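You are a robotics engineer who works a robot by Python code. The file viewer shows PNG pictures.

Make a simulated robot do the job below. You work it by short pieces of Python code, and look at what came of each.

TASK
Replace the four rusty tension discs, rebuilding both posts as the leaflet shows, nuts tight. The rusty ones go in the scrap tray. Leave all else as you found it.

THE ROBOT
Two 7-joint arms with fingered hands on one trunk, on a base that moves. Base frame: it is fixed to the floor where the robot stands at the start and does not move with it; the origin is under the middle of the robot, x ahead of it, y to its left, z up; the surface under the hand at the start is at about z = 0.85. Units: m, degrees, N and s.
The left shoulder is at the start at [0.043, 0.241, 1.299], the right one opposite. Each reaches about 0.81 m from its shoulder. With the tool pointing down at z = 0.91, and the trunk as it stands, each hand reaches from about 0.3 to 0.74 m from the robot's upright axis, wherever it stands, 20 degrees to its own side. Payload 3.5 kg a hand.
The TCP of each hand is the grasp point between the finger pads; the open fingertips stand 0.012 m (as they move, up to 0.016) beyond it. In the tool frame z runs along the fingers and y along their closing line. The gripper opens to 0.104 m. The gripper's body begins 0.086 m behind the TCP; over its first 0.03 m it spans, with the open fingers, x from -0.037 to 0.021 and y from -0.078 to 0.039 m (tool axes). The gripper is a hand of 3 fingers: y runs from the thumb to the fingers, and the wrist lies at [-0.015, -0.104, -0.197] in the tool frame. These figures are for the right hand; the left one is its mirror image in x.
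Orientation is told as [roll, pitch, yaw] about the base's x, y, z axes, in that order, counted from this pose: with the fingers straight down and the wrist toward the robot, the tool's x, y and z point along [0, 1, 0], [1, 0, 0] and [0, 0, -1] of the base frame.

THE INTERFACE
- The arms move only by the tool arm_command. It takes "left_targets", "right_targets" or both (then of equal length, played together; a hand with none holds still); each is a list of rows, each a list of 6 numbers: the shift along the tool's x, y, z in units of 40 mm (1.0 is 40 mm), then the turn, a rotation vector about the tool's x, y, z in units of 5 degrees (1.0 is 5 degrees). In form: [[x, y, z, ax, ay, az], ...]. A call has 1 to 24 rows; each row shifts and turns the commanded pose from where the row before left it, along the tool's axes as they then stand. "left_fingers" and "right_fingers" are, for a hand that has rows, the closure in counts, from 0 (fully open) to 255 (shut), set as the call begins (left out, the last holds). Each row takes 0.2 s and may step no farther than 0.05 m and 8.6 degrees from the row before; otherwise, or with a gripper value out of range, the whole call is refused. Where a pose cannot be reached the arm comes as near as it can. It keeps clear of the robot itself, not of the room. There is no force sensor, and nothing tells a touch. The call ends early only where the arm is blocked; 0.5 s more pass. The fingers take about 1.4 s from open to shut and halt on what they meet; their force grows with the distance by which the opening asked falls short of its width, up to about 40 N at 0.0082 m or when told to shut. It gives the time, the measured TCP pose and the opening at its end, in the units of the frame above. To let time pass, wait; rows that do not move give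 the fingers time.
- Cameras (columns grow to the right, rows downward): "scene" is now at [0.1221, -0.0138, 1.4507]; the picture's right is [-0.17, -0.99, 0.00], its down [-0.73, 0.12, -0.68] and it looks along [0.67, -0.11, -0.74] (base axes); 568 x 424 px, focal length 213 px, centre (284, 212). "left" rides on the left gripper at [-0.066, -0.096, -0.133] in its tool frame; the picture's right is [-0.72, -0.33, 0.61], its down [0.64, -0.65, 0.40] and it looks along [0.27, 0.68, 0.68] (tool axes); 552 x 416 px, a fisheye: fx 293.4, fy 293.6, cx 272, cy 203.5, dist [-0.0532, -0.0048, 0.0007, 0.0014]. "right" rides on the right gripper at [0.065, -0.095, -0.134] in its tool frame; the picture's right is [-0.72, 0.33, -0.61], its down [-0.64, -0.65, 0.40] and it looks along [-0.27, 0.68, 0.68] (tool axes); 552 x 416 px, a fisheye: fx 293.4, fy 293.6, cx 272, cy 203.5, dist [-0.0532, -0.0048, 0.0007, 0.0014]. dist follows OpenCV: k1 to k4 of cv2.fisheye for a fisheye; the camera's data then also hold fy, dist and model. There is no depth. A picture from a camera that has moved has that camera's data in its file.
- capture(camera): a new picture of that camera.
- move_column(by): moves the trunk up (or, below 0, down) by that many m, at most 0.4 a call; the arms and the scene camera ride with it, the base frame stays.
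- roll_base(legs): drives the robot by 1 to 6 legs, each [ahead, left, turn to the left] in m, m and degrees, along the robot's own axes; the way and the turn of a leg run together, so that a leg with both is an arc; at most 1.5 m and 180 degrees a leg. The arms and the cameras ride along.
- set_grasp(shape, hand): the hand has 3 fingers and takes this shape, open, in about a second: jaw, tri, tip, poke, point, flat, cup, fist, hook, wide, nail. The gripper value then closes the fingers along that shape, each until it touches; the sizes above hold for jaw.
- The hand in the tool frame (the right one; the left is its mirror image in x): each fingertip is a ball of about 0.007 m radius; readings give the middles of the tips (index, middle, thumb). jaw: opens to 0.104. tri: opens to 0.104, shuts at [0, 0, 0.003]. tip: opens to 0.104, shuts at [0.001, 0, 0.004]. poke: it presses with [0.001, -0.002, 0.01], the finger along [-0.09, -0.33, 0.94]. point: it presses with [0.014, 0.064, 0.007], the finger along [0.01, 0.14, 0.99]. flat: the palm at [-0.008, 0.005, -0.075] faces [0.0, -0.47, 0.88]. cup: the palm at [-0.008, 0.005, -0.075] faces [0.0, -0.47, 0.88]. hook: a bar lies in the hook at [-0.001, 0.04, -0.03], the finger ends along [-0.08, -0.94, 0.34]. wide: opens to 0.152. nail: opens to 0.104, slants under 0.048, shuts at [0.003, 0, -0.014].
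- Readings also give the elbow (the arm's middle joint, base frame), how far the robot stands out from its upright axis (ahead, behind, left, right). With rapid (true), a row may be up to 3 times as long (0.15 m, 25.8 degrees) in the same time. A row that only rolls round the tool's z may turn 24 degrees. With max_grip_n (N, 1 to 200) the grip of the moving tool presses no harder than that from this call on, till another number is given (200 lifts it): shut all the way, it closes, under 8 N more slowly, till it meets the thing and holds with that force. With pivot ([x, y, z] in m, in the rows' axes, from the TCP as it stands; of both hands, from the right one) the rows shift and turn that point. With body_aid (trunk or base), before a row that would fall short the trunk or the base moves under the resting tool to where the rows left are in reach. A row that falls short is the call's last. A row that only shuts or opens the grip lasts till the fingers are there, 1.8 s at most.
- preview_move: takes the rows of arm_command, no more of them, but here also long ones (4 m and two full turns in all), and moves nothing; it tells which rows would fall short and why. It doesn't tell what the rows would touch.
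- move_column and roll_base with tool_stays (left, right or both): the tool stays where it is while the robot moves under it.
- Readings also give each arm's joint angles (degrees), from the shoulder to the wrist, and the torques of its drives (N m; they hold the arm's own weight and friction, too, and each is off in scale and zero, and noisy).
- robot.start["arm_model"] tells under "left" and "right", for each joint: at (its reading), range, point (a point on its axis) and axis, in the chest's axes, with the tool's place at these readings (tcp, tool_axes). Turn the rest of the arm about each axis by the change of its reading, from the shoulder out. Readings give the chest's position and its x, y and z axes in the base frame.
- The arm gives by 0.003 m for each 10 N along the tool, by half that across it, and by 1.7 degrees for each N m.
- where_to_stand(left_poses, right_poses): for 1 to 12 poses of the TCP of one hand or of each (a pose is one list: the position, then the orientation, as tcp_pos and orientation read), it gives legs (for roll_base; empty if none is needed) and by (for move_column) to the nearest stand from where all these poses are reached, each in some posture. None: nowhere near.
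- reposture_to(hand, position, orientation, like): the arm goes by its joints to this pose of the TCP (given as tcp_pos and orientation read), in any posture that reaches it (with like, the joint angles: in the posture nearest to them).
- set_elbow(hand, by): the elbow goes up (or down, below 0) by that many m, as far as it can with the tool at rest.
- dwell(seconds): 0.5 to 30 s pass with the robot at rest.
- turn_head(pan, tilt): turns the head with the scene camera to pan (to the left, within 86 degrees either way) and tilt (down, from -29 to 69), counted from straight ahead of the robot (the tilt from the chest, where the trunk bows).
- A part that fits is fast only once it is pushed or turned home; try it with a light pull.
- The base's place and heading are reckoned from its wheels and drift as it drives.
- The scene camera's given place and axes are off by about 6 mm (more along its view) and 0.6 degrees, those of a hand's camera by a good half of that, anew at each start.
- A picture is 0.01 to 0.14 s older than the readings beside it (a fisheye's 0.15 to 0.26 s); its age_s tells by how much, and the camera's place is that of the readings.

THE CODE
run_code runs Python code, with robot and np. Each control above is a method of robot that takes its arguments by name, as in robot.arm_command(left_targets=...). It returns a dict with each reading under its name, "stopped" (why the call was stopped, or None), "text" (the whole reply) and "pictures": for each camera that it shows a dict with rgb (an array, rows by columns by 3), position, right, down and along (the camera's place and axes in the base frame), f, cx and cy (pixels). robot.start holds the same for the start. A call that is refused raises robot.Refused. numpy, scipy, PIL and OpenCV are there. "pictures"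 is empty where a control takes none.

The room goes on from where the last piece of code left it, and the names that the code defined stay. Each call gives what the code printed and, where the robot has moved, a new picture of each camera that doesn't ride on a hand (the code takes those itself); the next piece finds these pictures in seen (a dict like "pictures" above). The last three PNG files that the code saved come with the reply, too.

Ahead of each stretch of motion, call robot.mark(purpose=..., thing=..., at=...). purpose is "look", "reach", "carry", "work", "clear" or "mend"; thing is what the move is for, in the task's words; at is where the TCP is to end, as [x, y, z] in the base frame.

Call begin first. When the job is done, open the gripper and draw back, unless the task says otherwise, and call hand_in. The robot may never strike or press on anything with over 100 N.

Request:
begin()

```text
The code runs in /workdir/runs/start0.
t: 0.0
left_tcp_pos: [0.4441, 0.1445, 1.0493]
left_orientation: [0.1, -0.1, -0.1]
left_finger_gap: 0.1037
left_shape: jaw
left_fingertips: [[-0.0064, 0.0578, 0.0027], [0.0107, 0.0586, 0.0045], [0.0004, -0.0584, 0.0022]]
left_joint angles: [28.1, 7.3, -22.5, 126.6, 1.9, -112.2, 24.3]
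left_joint torques: [8.36, -0.49, 1.27, 3.64, -0.27, 0.49, 0.05]
left_elbow: [0.1908, 0.2691, 1.0393]
right_tcp_pos: [0.4335, -0.1879, 1.0595]
right_orientation: [0.0, 0.0, 0.0]
right_finger_gap: 0.1037
right_shape: jaw
right_fingertips: [[0.0058, 0.0584, 0.0033], [-0.0115, 0.0592, 0.0042], [-0.0002, -0.0594, 0.0026]]
right_joint angles: [24.6, 3.9, -10.6, 131.5, 0.9, -115.0, 11.6]
right_joint torques: [8.49, 0.12, -1.23, 3.35, 0.04, 0.44, 0.05]
right_elbow: [0.1772, -0.2566, 1.0292]
trunk travel left (down, up): [-0.394, 0.36]
robot x, y, heading: [-0.0032, 0.0012, 0.0]
stands out: [0.521, 0.24, 0.331, 0.31]
chest position: [0.0232, -0.0002, 1.2991]
chest axes: [[0.9979, 0.0, -0.0645], [0.0, 1.0, 0.0], [0.0645, 0.0, 0.9979]]
head pan, tilt: [-9.5, 47.4]
at 0 s; pictures: scene
```

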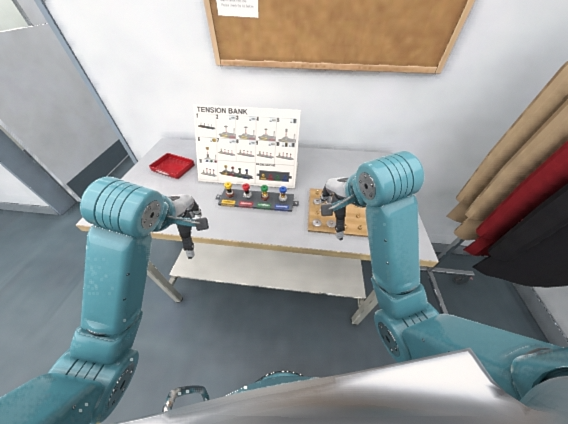

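```python
from PIL import Image
import json
print(robot.start.keys())
print(robot.start["arm_model"])
def cap(cam, name=None, up=2):
    r = robot.capture(camera=cam)
    p = r["pictures"][cam]
    im = Image.fromarray(p["rgb"])
    if up!=1: im = im.resize((im.width*up, im.height*up), Image.LANCZOS)
    im.save(name or f"{cam}.png")
    return p
S=cap("scene");L=cap("left");R=cap("right")
for p in (S,L,R): print({k:v for k,v in p.items() if k!='rgb'})
print([m for m in dir(robot) if not m.startswith('_')])
```

```text
dict_keys(['stopped', 'text', 't', 'left_tcp_pos', 'left_orientation', 'left_finger_gap', 'left_shape', 'left_fingertips', 'left_joint angles', 'left_joint torques', 'left_elbow', 'right_tcp_pos', 'right_orientation', 'right_finger_gap', 'right_shape', 'right_fingertips', 'right_joint angles', 'right_joint torques', 'right_elbow', 'trunk travel left (down, up)', 'robot x, y, heading', 'stands out', 'chest position', 'chest axes', 'head pan, tilt', 'pictures', 'arm_model'])
{'left': {'at': [28.09, 7.31, -22.5, 126.62, 1.92, -112.18, 24.26], 'range': [[-66.0, 170.0], [-23.0, 147.0], [-147.0, 147.0], [2.0, 144.0], [-164.0, 164.0], [-115.0, 115.0], [-172.0, 172.0]], 'point': [[0.02, 0.1735, 0.0], [0.02, 0.2405, 0.0], [0.0623, 0.252, -0.0792], [0.1849, 0.268, -0.2527], [0.2452, 0.2305, -0.1916], [0.3197, 0.1585, -0.0332], [0.3556, 0.1585, -0.0749]], 'axis': [[0.0, -1.0, 0.0], [0.8822, 0.0, 0.4708], [-0.467, -0.1272, 0.8751], [-0.2823, -0.9164, -0.2839], [-0.394, 0.3805, -0.8367], [-0.3115, -0.9117, -0.268], [-0.6521, -0.0001, 0.7581]], 'slides': [False, False, False, False, False, False, False], 'tcp': [0.4367, 0.1434, -0.2233], 'tool_axes': [[-0.0001, 1.0, 0.0], [0.9979, 0.0001, 0.0645], [0.0645, 0.0, -0.9979]]}, 'right': {'at': [24.61, 3.91, -10.63, 131.47,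 0.87, -114.95, 11.64], 'range': [[-66.0, 170.0], [-23.0, 147.0], [-147.0, 147.0], [2.0, 144.0], [-164.0, 164.0], [-115.0, 115.0], [-172.0, 172.0]], 'point': [[0.02, -0.1735, 0.0], [0.02, -0.2405, 0.0], [0.0576, -0.2467, -0.0821], [0.1711, -0.2558, -0.2621], [0.2327, -0.2374, -0.194], [0.3081, -0.2028, -0.0238], [0.3439, -0.2028, -0.0656]], 'axis': [[0.0, -1.0, 0.0], [-0.9091, 0.0, -0.4165], [0.4155, -0.0681, -0.907], [0.1398, -0.9806, 0.1377], [0.3982, 0.183, 0.8988], [0.1535, -0.9794, 0.1314], [0.6519, 0.0004, -0.7583]], 'slides': [False, False, False, False, False, False, False], 'tcp': [0.425, -0.1876, -0.214], 'tool_axes': [[-0.0006, 1.0, 0.0001], [0.9979, 0.0006, 0.0643], [0.0643, 0.0001, -0.9979]]}}
{'position': array([ 0.1221, -0.0138,  1.4507]), 'right': array([-0.1655, -0.9862,  0.    ]), 'down': array([-0.7256,  0.1218, -0.6772]), 'along': array([ 0.6679, -0.1121, -0.7358]), 'f': 213.4, 'cx': 284.0, 'cy': 212.0, 'age_s': 0.028}
{'position': array([0.3485, 0.0776, 1.1825]), 'right': array([-0.3274, -0.7181, -0.6141]), 'down': array([-0.6527,  0.6419, -0.4025]), 'along': array([ 0.6833,  0.2691, -0.6788]), 'f': 293.4, 'cx': 272.0, 'cy': 203.5, 'fy': 293.6, 'dist': array([-0.0532, -0.0048,  0.0007,  0.0014]), 'model': 'fisheye', 'age_s': 0.191}
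{'position': array([ 0.3381, -0.1222,  1.1935]), 'right': array([ 0.3265, -0.7182,  0.6145]), 'down': array([-0.6523, -0.6417, -0.4035]), 'along': array([ 0.684 , -0.2691, -0.678 ]), 'f': 293.4, 'cx': 272.0, 'cy': 203.5, 'fy': 293.6, 'dist': array([-0.0532, -0.0048,  0.0007,  0.0014]), 'model': 'fisheye', 'age_s': 0.176}
['Refused', 'start']
at 0 s; pictures: scene.png, left.png, right.png
```

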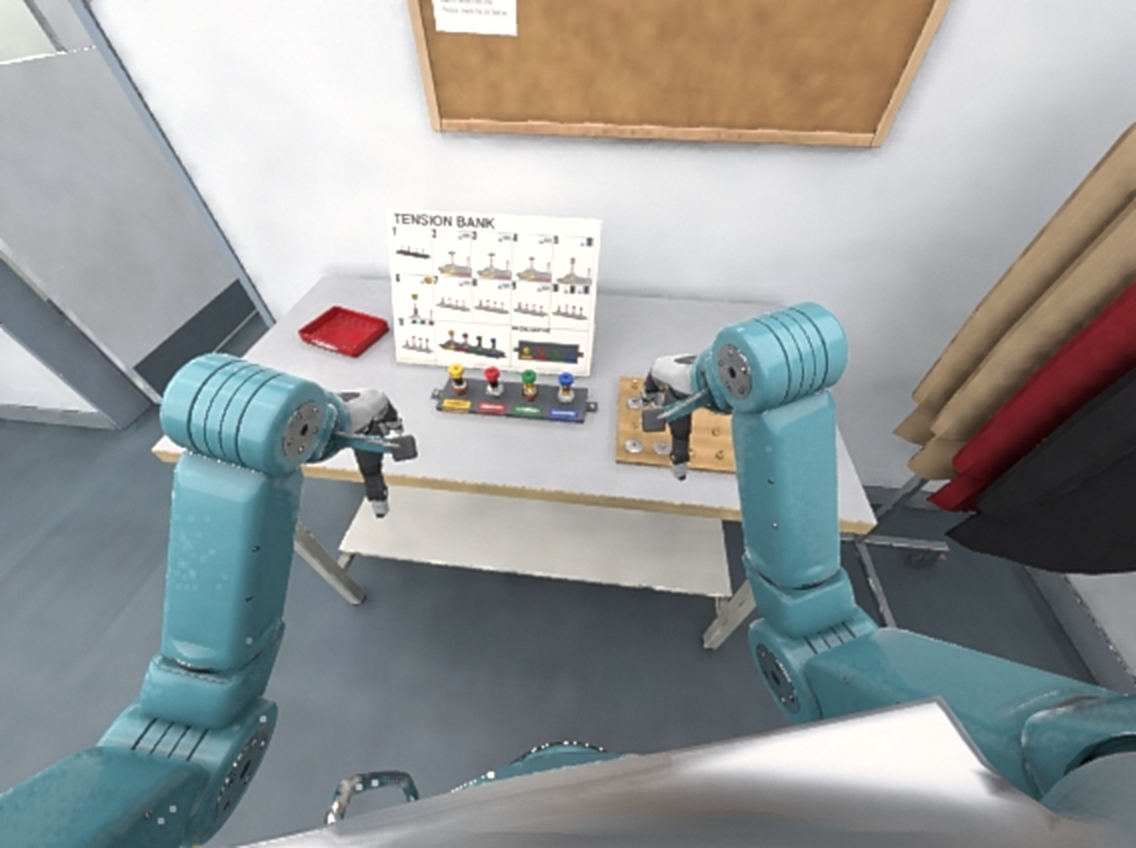

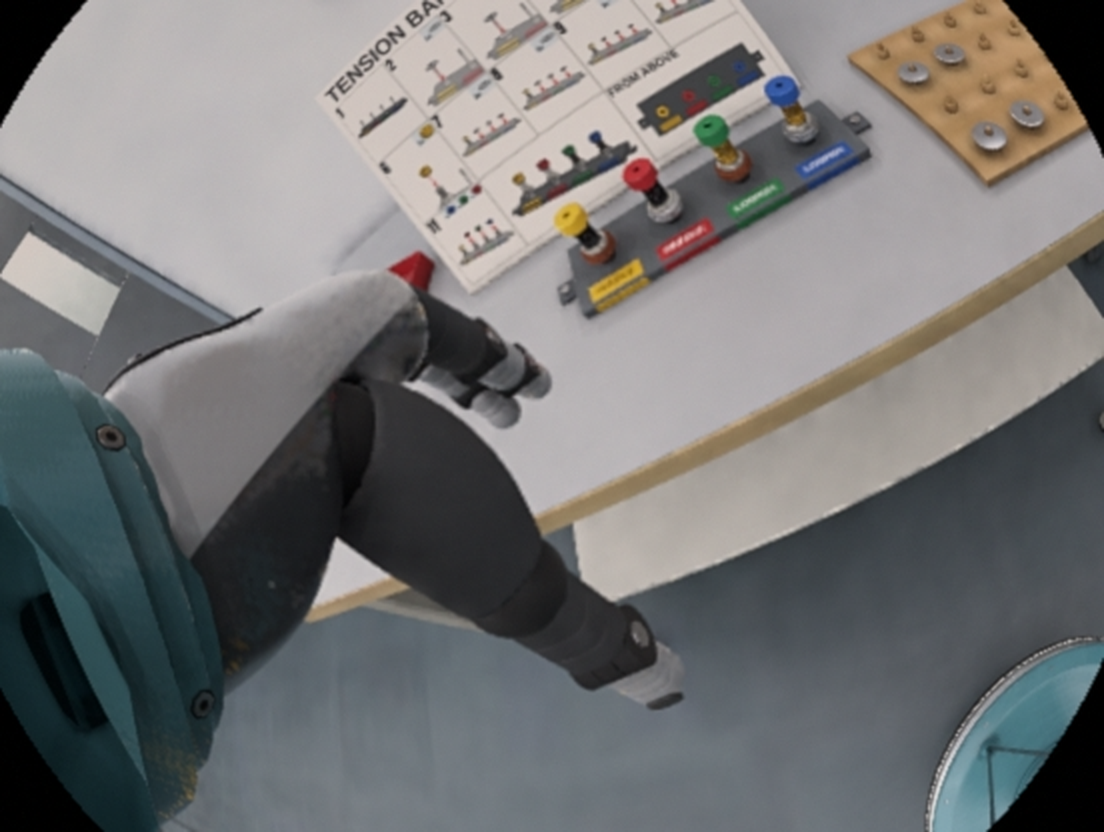

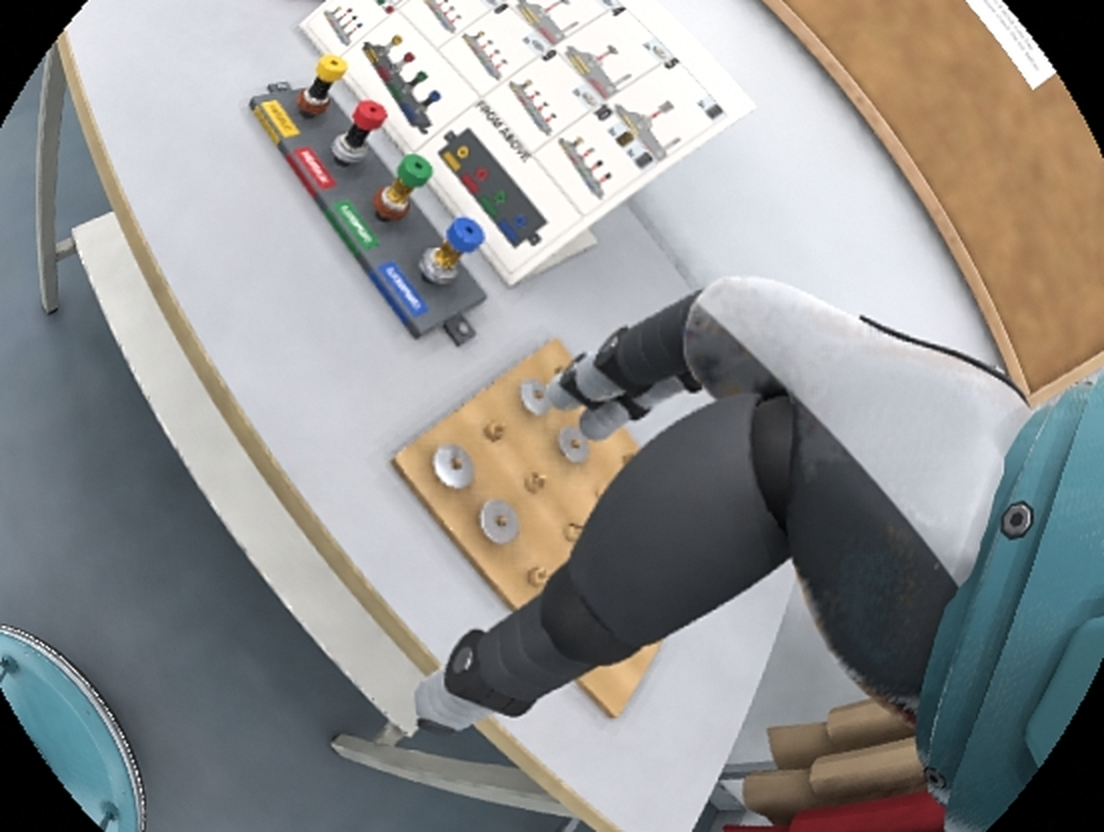

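```python
import cv2
from scipy.spatial.transform import Rotation as Rot
def crop(p, box, name, s=6):
    im = Image.fromarray(p["rgb"]).crop(box)
    im = im.resize((im.width*s, im.height*s), Image.BICUBIC); im.save(name)
def ray(p,u,v):
    if p.get('model')=='fisheye':
        x=(u-p['cx'])/p['f']; y=(v-p['cy'])/p['fy']
        td=np.hypot(x,y); k=p['dist']; t=td
        for _ in range(20):
            t=td/(1+k[0]*t**2+k[1]*t**4+k[2]*t**6+k[3]*t**8)
        d=np.array([np.sin(t)*x/max(td,1e-9),np.sin(t)*y/max(td,1e-9),np.cos(t)])
    else:
        d=np.array([(u-p['cx'])/p['f'],(v-p['cy'])/p['f'],1.]); d/=np.linalg.norm(d)
    w=d[0]*p['right']+d[1]*p['down']+d[2]*p['along']
    return w/np.linalg.norm(w)
def proj(p,X):
    X=np.asarray(X,float); d=X-p['position']
    x=d@p['right']; y=d@p['down']; z=d@p['along']
    if p.get('model')=='fisheye':
        r=np.hypot(x,y); t=np.arctan2(r,z); k=p['dist']
        td=t*(1+k[0]*t**2+k[1]*t**4+k[2]*t**6+k[3]*t**8)
        s=td/np.maximum(r,1e-12)
        return np.stack([p['cx']+p['f']*x*s,p['cy']+p['fy']*y*s],-1)
    return np.stack([p['cx']+p['f']*x/z,p['cy']+p['f']*y/z],-1)
def onz(p,u,v,z):
    d=ray(p,u,v); return p['position']+d*(z-p['position'][2])/d[2]
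def tri(obs):
    A=np.zeros((3,3));b=np.zeros(3)
    for p,u,v in obs:
        d=ray(p,u,v);M=np.eye(3)-np.outer(d,d);A+=M;b+=M@p['position']
    X=np.linalg.solve(A,b)
    return X,[np.round(proj(p,X)-[u,v],1) for p,u,v in obs]
np.set_printoptions(precision=4,suppress=True,linewidth=160)
S0,L0,R0=S,L,R
for n,l,r,s in [('y',(571,216),(331,66),(456,370)),('r',(640,172),(369,113),(492,373)),('g',(711,128),(415,167),(529,376)),('b',(781,90),(465,233),(566,379)),
   ('d1',(989,135),(453,465),(633,446)),('d2',(1027,114),(499,521),(662,448)),('d3',(914,73),(535,397),(635,403)),('boardc',(989,182),(394,459),(616,461))]:
    print(n,tri([(L,l[0]/2-.25,l[1]/2-.25),(R,r[0]/2-.25,r[1]/2-.25),(S,s[0]/2-.25,s[1]/2-.25)]))
for n,uv in dict(tray=(343,332),t1=(153,452),t2=(872,527),lf1=(396,364),lf2=(590,374)).items(): print(n,onz(S,uv[0]/2,uv[1]/2,.85))
crop(S,(185,95,315,220),'a.png',8)
crop(R,(110,0,390,185),'b.png',4)
crop(L,(150,0,450,170),'c.png',4)
```

```text
y (array([0.7569, 0.0893, 0.9251]), [array([-3.4,  0.1]), array([ 3.3, -2. ]), array([1. , 2.7])])
r (array([0.7373, 0.0236, 0.9251]), [array([-3.3, -0.4]), array([ 3.1, -2.2]), array([0.9, 2.6])])
g (array([ 0.7178, -0.0426,  0.9263]), [array([-3. , -0.9]), array([ 2.5, -1.8]), array([0.7, 2.4])])
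b (array([ 0.7025, -0.1092,  0.9224]), [array([-2.8, -1.1]), array([ 2.5, -2.2]), array([0.7, 2.4])])
d1 (array([ 0.5639, -0.2047,  0.8777]), [array([-1. , -1.8]), array([ 0.4, -4.2]), array([1., 2.])])
d2 (array([ 0.5511, -0.2524,  0.8778]), [array([-0.9, -2.1]), array([ 0.1, -4. ]), array([1. , 2.1])])
d3 (array([ 0.6702, -0.2379,  0.8721]), [array([-1.8, -1.5]), array([ 1.1, -2.6]), array([0.8, 2.1])])
boardc (array([ 0.5448, -0.1706,  0.8663]), [array([-1.1, -2.3]), array([ 0.3, -4.3]), array([1. , 2.2])])
tray [1.0505 0.3748 0.85  ]
t1 [0.7236 0.6443 0.85  ]
t2 [ 0.3725 -0.5383  0.85  ]
lf1 [0.9066 0.2377 0.85  ]
lf2 [ 0.8032 -0.176   0.85  ]
at 0 s; pictures: a.png, b.png, c.png
```

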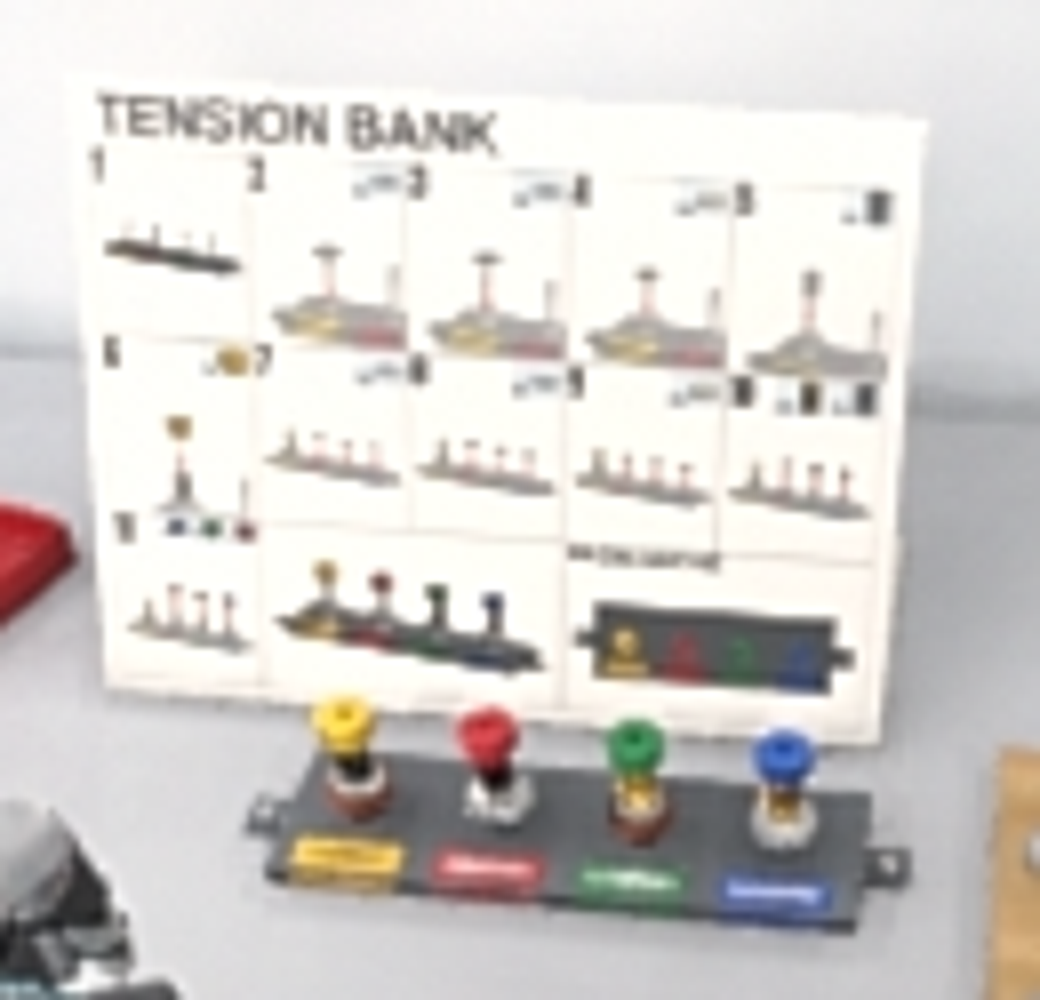

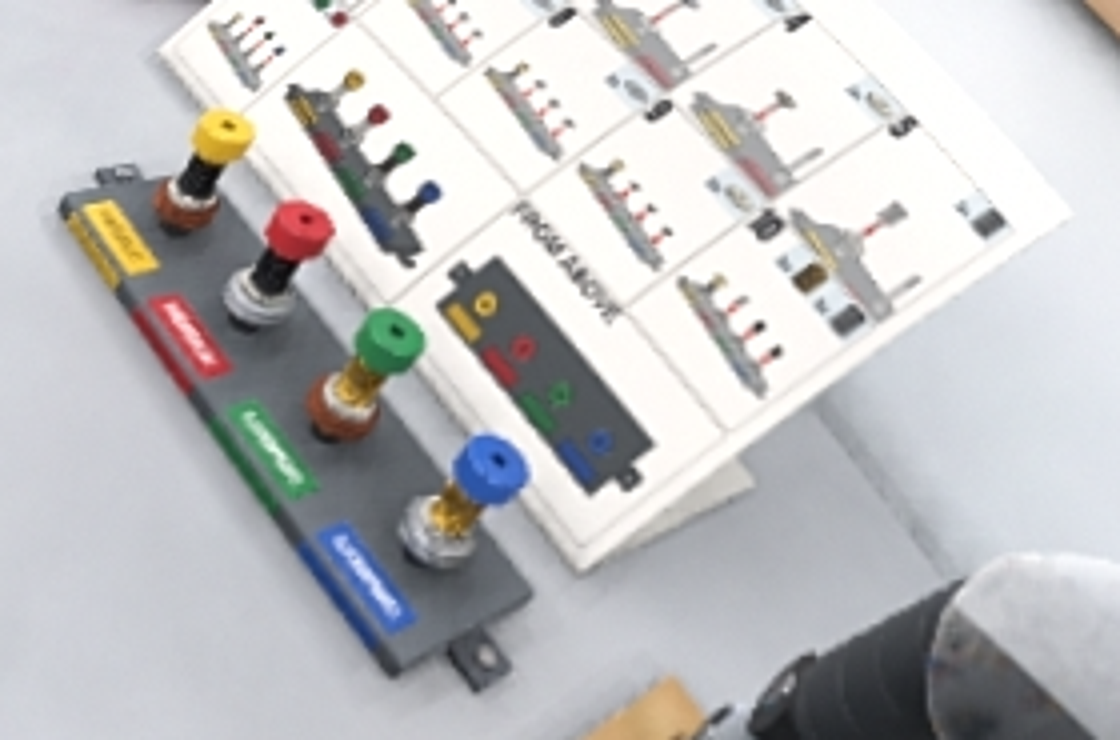

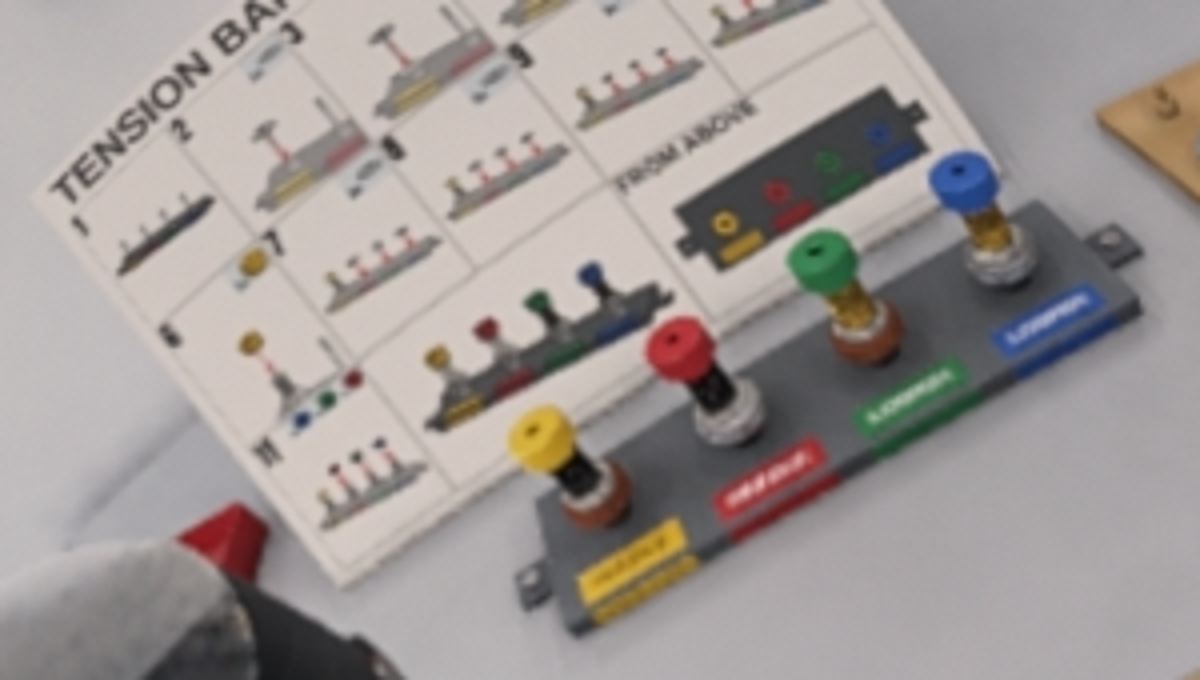

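```python
a=np.radians(-16.3); U=np.array([np.cos(a),np.sin(a),0]);V=np.array([-np.sin(a),np.cos(a),0])
def uv(X): return np.round([X@U,X@V,X[2]],3)
for n,(u,v,z) in dict(foot1=(362,601,0),foot2=(707,643,0),sh1=(341,548,.25),sh2=(733,595,.25),sh1b=(341,548,.35),t1=(153,447,.85),t2=(875,522,.85),tb1=(325,277,.85),tb2=(790,305,.85),
   tr1=(299,330,.875),tr2=(337,305,.875),tr3=(388,319,.875),tr4=(354,349,.875),lf1=(396,364,.85),lf2=(590,374,.85),bd1=(616,460,.862),bd2=(620,377,.862)).items():
    print(n,uv(onz(S,u/2-.25,v/2-.25,z)))
print('shelf',tri([(S,341/2,548/2),(R,73/2,232/2)]))
print('leaf top r',tri([(S,601/2,220/2),(R,755/2,105/2)]),'leaf top l',tri([(S,388/2,208/2),(L,316/2,95/2)]))
print('leaf bot r',tri([(S,590/2,375/2),(R,511/2,286/2)]),'leaf bot l',tri([(S,396/2,364/2),(L,472/2,293/2)]))
for X in [(0.7569,0.0893,.925),(0.7025,-0.1092,.925),(.5639,-.2047,.877),(.6702,-.2379,.872)]: print(uv(np.array(X)))
r=robot.where_to_stand(left_poses=[[1.0,0.34,0.93,0,0,0],[0.75,0.09,0.88,0,0,-30],[0.715,-0.04,0.88,0,0,-30]],right_poses=[[0.75,0.09,0.92,0,0,-16],[0.75,0.09,0.92,0,0,60],[0.715,-0.04,0.88,0,0,0],[.55,-.25,.87,0,0,0],[.6,-.4,.87,0,0,0]])
print(r['text'])
```

```text
foot1 [0.568 0.77  0.   ]
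foot2 [ 0.572 -0.363  0.   ]
sh1 [0.634 0.774 0.25 ]
sh2 [ 0.629 -0.382  0.25 ]
sh1b [0.592 0.711 0.35 ]
t1 [0.525 0.832 0.85 ]
t2 [ 0.519 -0.42   0.85 ]
tb1 [1.148 0.831 0.85 ]
tb2 [ 1.153 -0.431  0.85 ]
tr1 [0.868 0.735 0.875]
tr2 [0.978 0.699 0.875]
tr3 [0.935 0.549 0.875]
tr4 [0.815 0.576 0.875]
lf1 [0.805 0.484 0.85 ]
lf2 [0.822 0.058 0.85 ]
bd1 [ 0.585 -0.007  0.862]
bd2 [ 0.806 -0.006  0.862]
shelf (array([0.8133, 0.5582, 0.2365]), [array([1.3, 2.5]), array([ 1.5, -4.1])])
leaf top r (array([ 0.9476, -0.2153,  1.1107]), [array([-0.4,  0.2]), array([0.7, 0.4])]) leaf top l (array([1.0821, 0.1935, 1.1085]), [array([0.9, 0.1]), array([-1.1,  0.8])])
leaf bot r (array([ 0.8541, -0.1854,  0.7955]), [array([-0.6,  1.2]), array([ 2.7, -0.6])]) leaf bot l (array([0.9461, 0.2451, 0.8184]), [array([1.3, 0.1]), array([-1.9,  1.2])])
[0.701 0.298 0.925]
[0.705 0.092 0.925]
[ 0.599 -0.038  0.877]
[ 0.71  -0.04   0.872]
legs: [[0.375, 0.075, 0.0], [0.0, 0.0, -15.0]]
by: 0.0
at 0 s; pictures: scene
```

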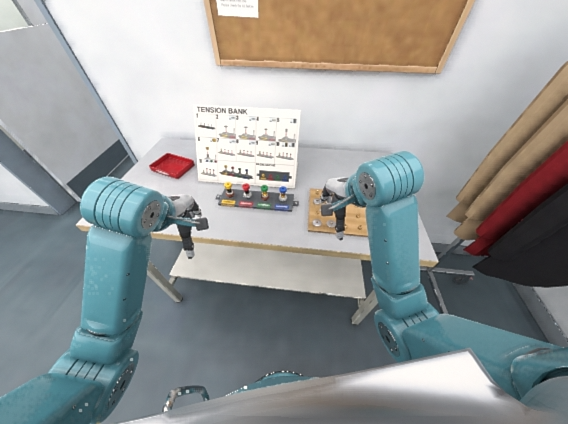

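```python
from scipy.optimize import least_squares
AM=robot.start['arm_model']
R_DOWN=np.array([[0,1,0],[1,0,0],[0,0,-1.]]).T  # columns: tool x,y,z
def ori2R(o): return Rot.from_euler('xyz',o,degrees=True).as_matrix()@R_DOWN
def R2ori(Rm): return Rot.from_matrix(Rm@R_DOWN.T).as_euler('xyz',degrees=True)
def fk(h,q):
    m=AM[h]; Rm=np.eye(3); t=np.zeros(3); pts=[]
    for i in range(7):
        ax=np.array(m['axis'][i]);ax=ax/np.linalg.norm(ax); pt=np.array(m['point'][i])
        pts.append(Rm@pt+t)
        Ri=Rot.from_rotvec(ax*np.radians(q[i]-m['at'][i])).as_matrix()
        t=t+Rm@(pt-Ri@pt); Rm=Rm@Ri
    return Rm@np.array(m['tcp'])+t, Rm@np.array(m['tool_axes']).T, pts
CH_P=np.array(robot.start['chest position']);CH_R=np.array(robot.start['chest axes']).T
def ik(h,P,Rm,q0=None,dz=0):
    m=AM[h]; rg=np.array(m['range']); 
    q0=np.array(m['at'] if q0 is None else q0); q0=np.clip(q0,rg[:,0]+3.1,rg[:,1]-3.1)
    Pc=CH_R.T@(np.array(P)-CH_P-[0,0,dz]); Rc=CH_R.T@Rm
    def f(q):
        p,r,_=fk(h,q)
        return np.r_[(p-Pc)*1000,Rot.from_matrix(r@Rc.T).as_rotvec()*200,(q-q0)*0.002]
    s=least_squares(f,q0,bounds=(rg[:,0]+3,rg[:,1]-3),max_nfev=60)
    return s.x,np.linalg.norm(s.fun[:6])
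import time
t0=time.time()
for P in [(0.45,0.10,0.92),(0.45,-0.04,0.92),(0.50,0.10,0.92),(0.50,-0.04,0.92)]:
    out=[]
    for sgn in (1,-1):
        q=None;last=None
        for y in range(15,200*sgn,15*sgn):
            q,e=ik('right',P,ori2R([0,0,y]),q)
            if e>1:break
            last=(y,np.round(q))
        out.append(last)
    print(P,out)
for P,o in [((0.65,0.44,0.93),(0,0,15)),((0.65,0.44,0.93),(0,-15,15)),((0.45,0.10,0.88),(0,0,-30)),((0.45,-0.04,0.88),(0,0,-30))]:
    print(P,o,ik('left',P,ori2R(o)))
for P,o in [((0.35,-0.24,0.87),(0,0,0)),((0.35,-0.24,0.95),(0,0,0)),((0.35,-0.24,0.87),(0,0,30)),((0.5,-0.4,0.87),(0,0,0))]:
    print(P,o,ik('right',P,ori2R(o)))
print(time.time()-t0)
```

```text
(0.45, 0.1, 0.92) [(120, array([ 61., -13., -53.,  38.,  74., -81., -83.])), (-30, array([  45.,  -20.,  -65.,   64.,   -8., -102.,   91.]))]
(0.45, -0.04, 0.92) [(180, array([  72.,  -17.,  -72.,   11.,   79., -107., -151.])), (-60, array([  26.,  -20.,  -34.,   81.,  -43., -110.,   83.]))]
(0.5, 0.1, 0.92) [(105, array([ 71., -20., -59.,  11.,  86., -69., -86.])), (-30, array([ 67., -20., -90.,  49.,  29., -89., 104.]))]
(0.5, -0.04, 0.92) [(120, array([ 58.,  -2., -32.,  40.,  62., -95., -97.])), (-90, array([  64.,  -15.,  -70.,   39.,   27., -112.,  138.]))]
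(0.65, 0.44, 0.93) (0, 0, 15) (array([ 53.7007,  23.1803,  -6.6646,  41.9156,  18.3265, -55.8444,   2.6257]), np.float64(0.00046204508357123734))
(0.65, 0.44, 0.93) (0, -15, 15) (array([ 38.6109,  24.2675,  -3.7139,  60.7734,  14.9702, -44.9646,   8.9637]), np.float64(0.0012113073321448667))
(0.45, 0.1, 0.88) (0, 0, -30) (array([ 13.8658,   9.9568, -23.4351, 105.0261,  15.9685, -73.083 ,  -3.1796]), np.float64(0.0014307577373346345))
(0.45, -0.04, 0.88) (0, 0, -30) (array([ 23.2472,  -2.1904, -41.2245,  91.2585,   3.1403, -71.1905,  13.6219]), np.float64(8.046555284572091e-05))
(0.35, -0.24, 0.87) (0, 0, 0) (array([-13.6974,  21.9984, -10.0433, 127.8992,   4.4356, -70.7252,  22.2711]), np.float64(0.0025160863362601103))
(0.35, -0.24, 0.95) (0, 0, 0) (array([ -8.264 ,   9.4598,  -0.7775, 140.1567,   5.607 , -90.7534,   7.7494]), np.float64(9.939286456289035e-05))
(0.35, -0.24, 0.87) (0, 0, 30) (array([-11.9226,  19.2381,   1.5984, 123.0282,  32.6456, -71.3477, -20.8591]), np.float64(0.001686079449019102))
(0.5, -0.4, 0.87) (0, 0, 0) (array([ 16.0076,  16.4938,  15.5261,  88.5323,  22.6763, -69.168 , -16.3909]), np.float64(0.0020535137014548424))
18.07818627357483
at 0 s; pictures: none, as the robot has not moved
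```

```python
robot.mark(purpose="reach",thing="tension bank posts",at=[0.67,-0.18,1.06])
r=robot.roll_base(legs=[[0.279,0.162,-16.3]])
print(r['text'])
S=cap("scene");L=cap("left");R=cap("right")
```

```text
t: 2.4
left_tcp_pos: [0.7578, 0.1421, 1.0492]
left_orientation: [-0.1, 0.0, -15.7]
left_finger_gap: 0.1037
left_shape: jaw
left_fingertips: [[-0.0064, 0.0578, 0.0027], [0.0107, 0.0586, 0.0045], [0.0004, -0.0584, 0.0022]]
left_joint angles: [28.1, 7.3, -22.5, 126.6, 1.9, -112.2, 24.3]
left_joint torques: [8.36, 0.05, 1.7, 3.53, -0.27, 0.47, 0.02]
left_elbow: [0.546, 0.3301, 1.0361]
right_tcp_pos: [0.6585, -0.1732, 1.0583]
right_orientation: [0.0, 0.0, -15.7]
right_finger_gap: 0.1037
right_shape: jaw
right_fingertips: [[0.0058, 0.0584, 0.0033], [-0.0115, 0.0592, 0.0042], [-0.0002, -0.0594, 0.0026]]
right_joint angles: [24.6, 3.9, -10.6, 131.5, 0.9, -114.9, 11.6]
right_joint torques: [8.58, 0.21, -0.96, 3.35, 0.02, 0.37, 0.06]
right_elbow: [0.3902, -0.1687, 1.0293]
trunk travel left (down, up): [-0.394, 0.36]
robot x, y, heading: [0.2888, 0.1268, -15.5]
stands out: [0.521, 0.24, 0.331, 0.31]
chest position: [0.314, 0.117, 1.3006]
chest axes: [[0.9607, -0.2701, -0.0649], [0.2706, 0.9627, -0.0002], [0.0626, -0.0174, 0.9979]]
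head pan, tilt: [-9.5, 47.4]
at 2 s; pictures: scene, scene.png, left.png, right.png
```

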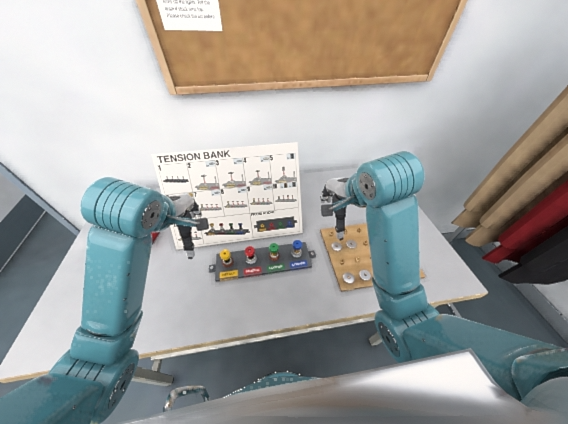

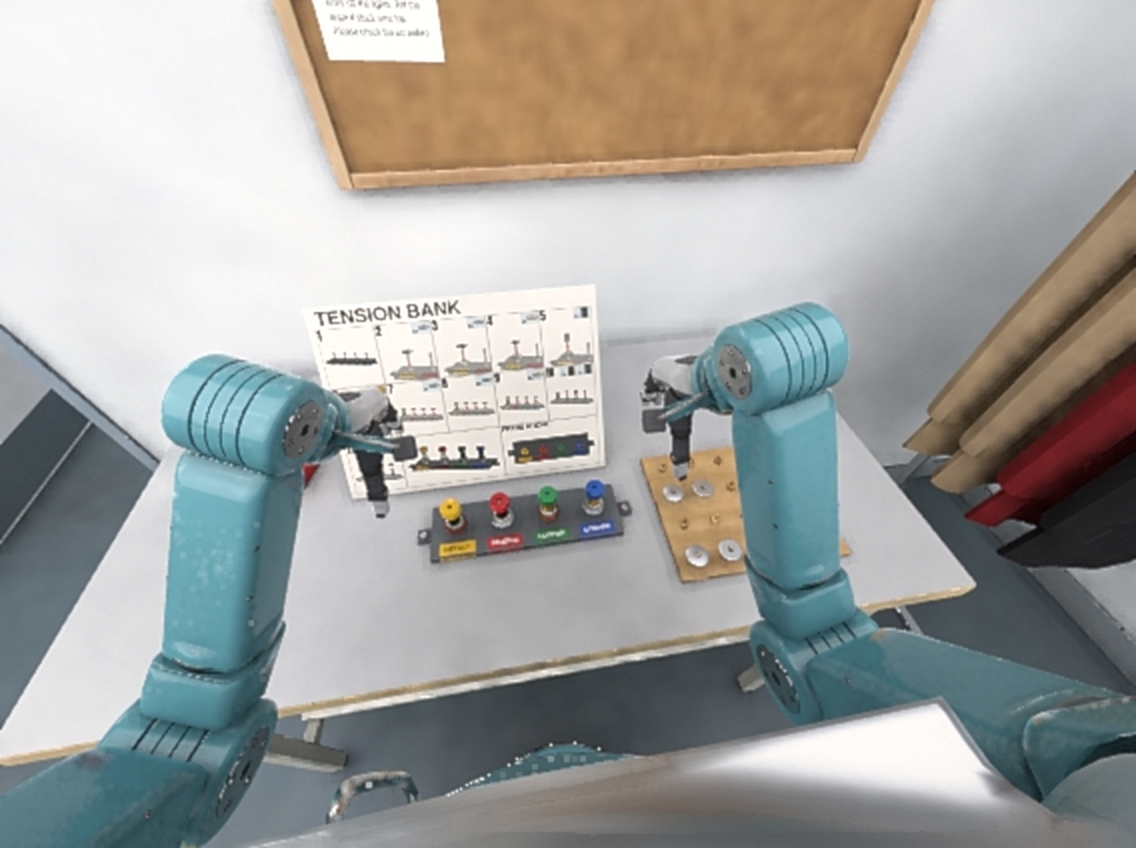

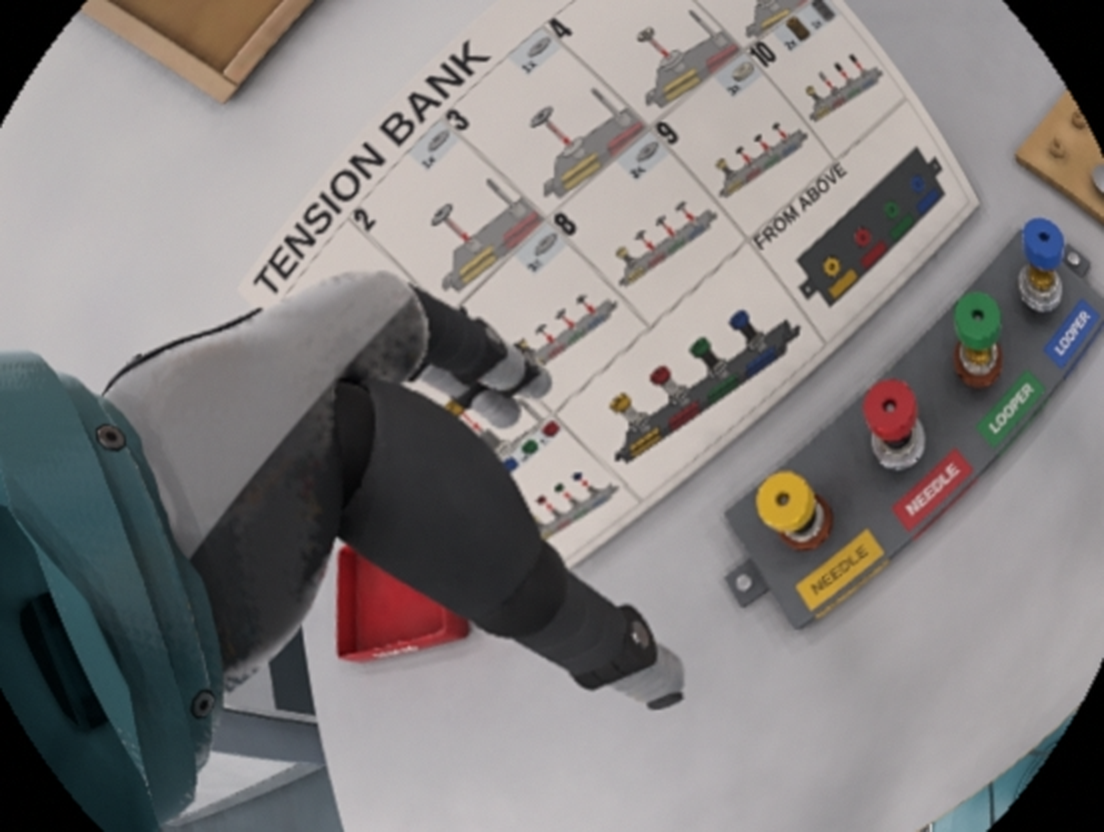

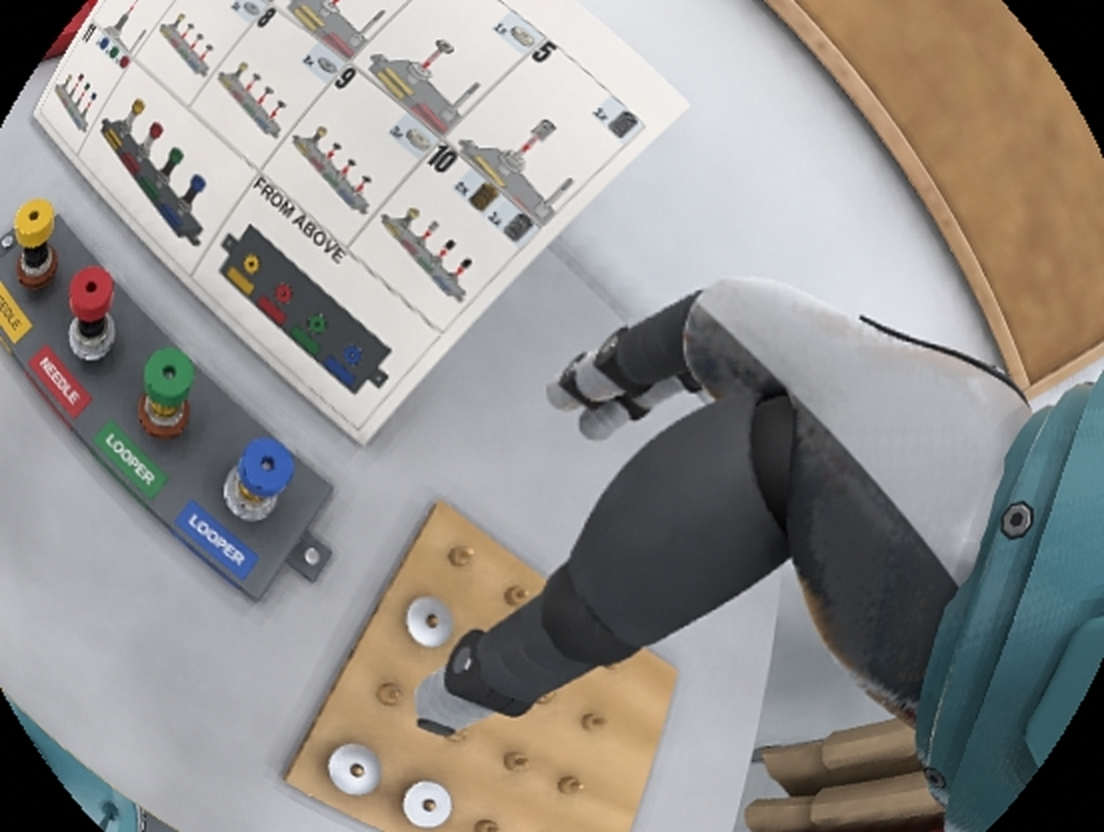

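```python
def capn(cam,n=4):
    ps=[robot.capture(camera=cam) for _ in range(n)]
    p=dict(ps[-1]['pictures'][cam]); p['rgb']=np.mean([q['pictures'][cam]['rgb'].astype(float) for q in ps],0).round().astype(np.uint8)
    p['rd']={k:v for k,v in ps[-1].items() if k not in('pictures','text')}
    return p
def view(p,X,half,name=None,n=900,up=(0,0,1),asp=1.0,gain=1.0):
    # virtual upright pinhole looking at X; half = half width in m at X
    X=np.asarray(X,float); d=X-p['position']; a=d/np.linalg.norm(d)
    rt=np.cross(a,up); rt/=np.linalg.norm(rt); dn=np.cross(a,rt)
    m=int(n*asp)
    gx,gy=np.meshgrid((np.arange(n)-n/2)*2*half/n,(np.arange(m)-m/2)*2*half/n)
    P=X+gx[...,None]*rt+gy[...,None]*dn
    w=proj(p,P).astype(np.float32)
    im=cv2.remap(p['rgb'],w[...,0],w[...,1],cv2.INTER_CUBIC)
    if gain!=1: im=np.clip(im*gain,0,255).astype(np.uint8)
    if name: Image.fromarray(im).save(name)
    return im,w
S1,L1,R1=capn('scene'),capn('left',6),capn('right',6)
pts={}
for n,l,r,s in [('y',(783,499),(34,215),(449,507)),('r',(889,406),(91,287),(499,499)),('g',(978,316),(169,373),(547,493)),('b',(1044,237),(267,464),(596,487))]:
    X,e=tri([(L1,l[0]/2-.25,l[1]/2-.25),(R1,r[0]/2-.25,r[1]/2-.25),(S1,s[0]/2-.25,s[1]/2-.25)]);pts[n]=X;print(n,X,e)
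X,e=tri([(L1,978/2,203/2),(R1,364/2,445/2),(S1,606/2,468/2)]);print(X,e)
view(L1,[0.95,0.05,1.0],0.2,'a.png',n=1300,asp=.75,gain=1.2)
view(R1,[0.93,-0.06,1.0],0.17,'b.png',n=1300,asp=.8)
view(R1,pts['g']-[0,0,.02],0.11,'c.png',n=1300,asp=.6);
```

```text
y [0.7551 0.0915 0.936 ] [array([-0.8, -0.1]), array([ 2.1, -5.4]), array([1.2, 2.2])]
r [0.7378 0.0268 0.9349] [array([ 0.3, -2. ]), array([ 2.4, -6.4]), array([0.7, 2.7])]
g [ 0.7201 -0.0385  0.932 ] [array([ 0.4, -2.2]), array([ 2.4, -6.8]), array([0.6, 2.7])]
b [ 0.7018 -0.1057  0.9298] [array([ 0.7, -2.3]), array([ 3. , -5.5]), array([-0. ,  2.5])]
[ 0.7744 -0.169   0.855 ] [array([ 0.4, -0.4]), array([ 1.7, -2.9]), array([0.1, 1.3])]
at 2 s; pictures: a.png, b.png, c.png
```

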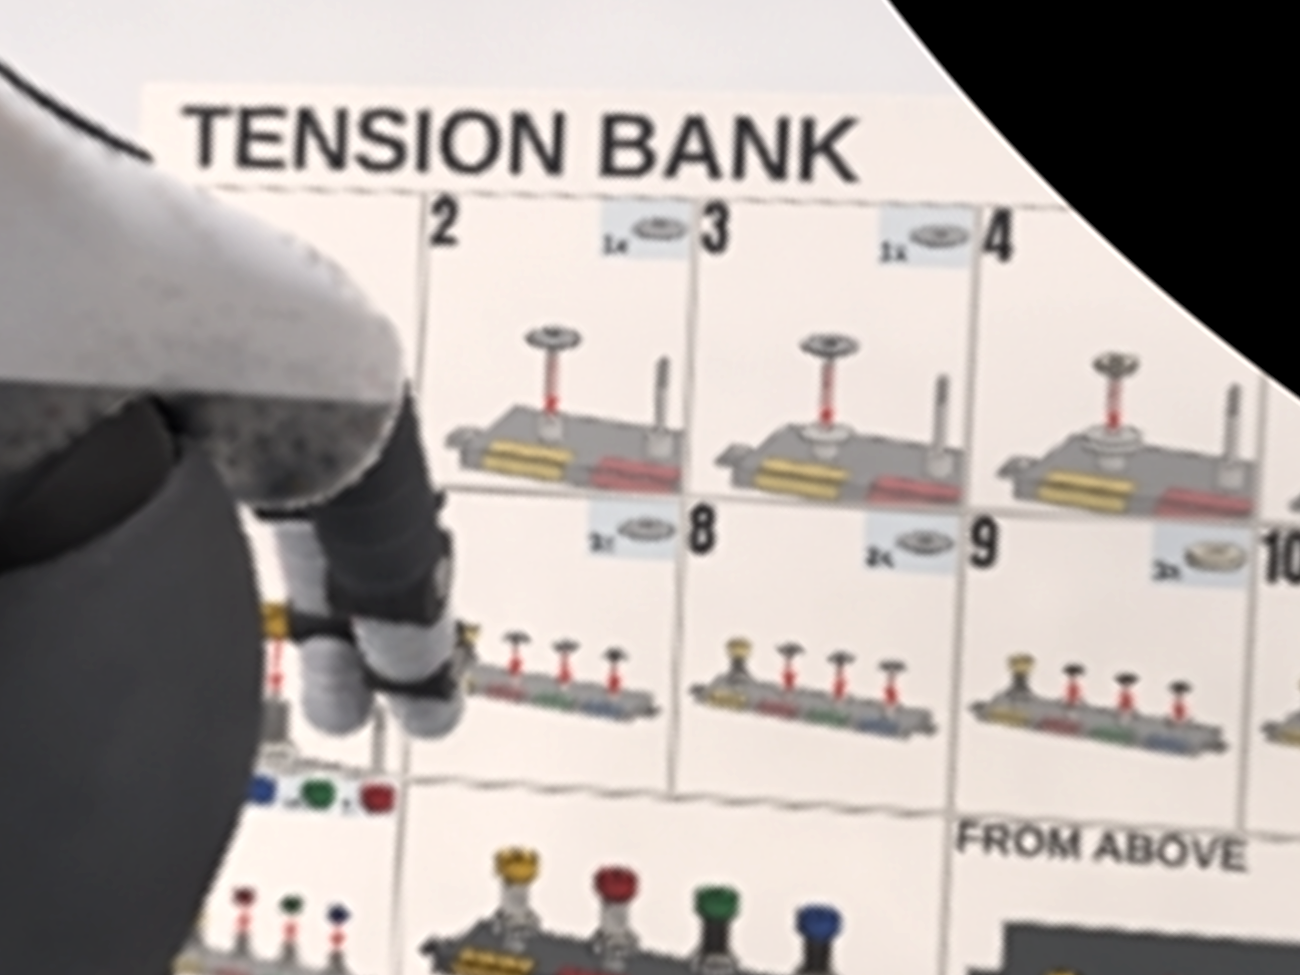

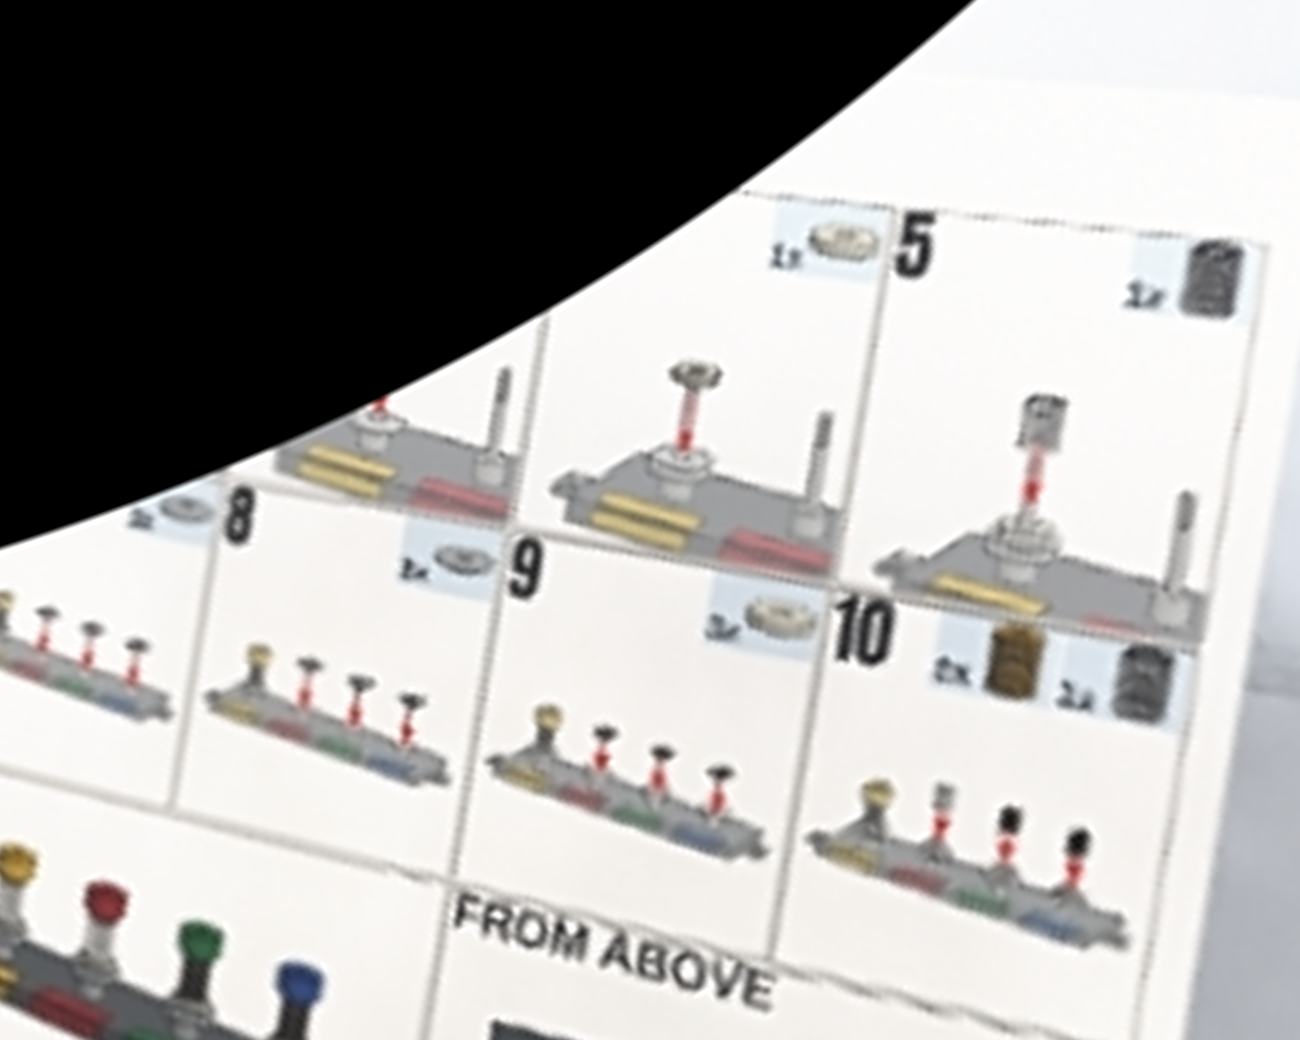

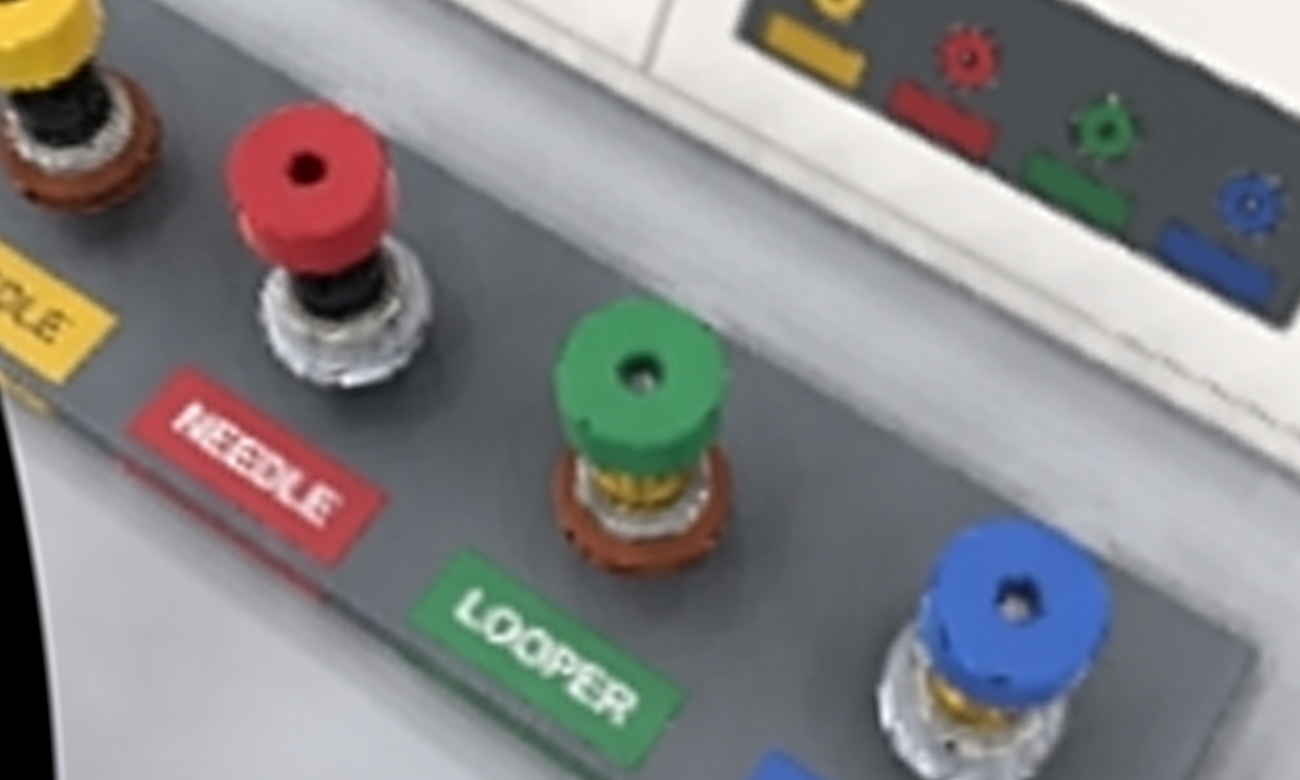

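```python
crop(R1,(130,290,270,416),'a.png',9)
view(L1,[0.975,0.06,1.035],0.075,'b.png',n=1300,asp=.7,gain=1.2)
crop(R0,(190,160,310,290),'c.png',9)
```

```text
at 2 s; pictures: a.png, b.png, c.png
```

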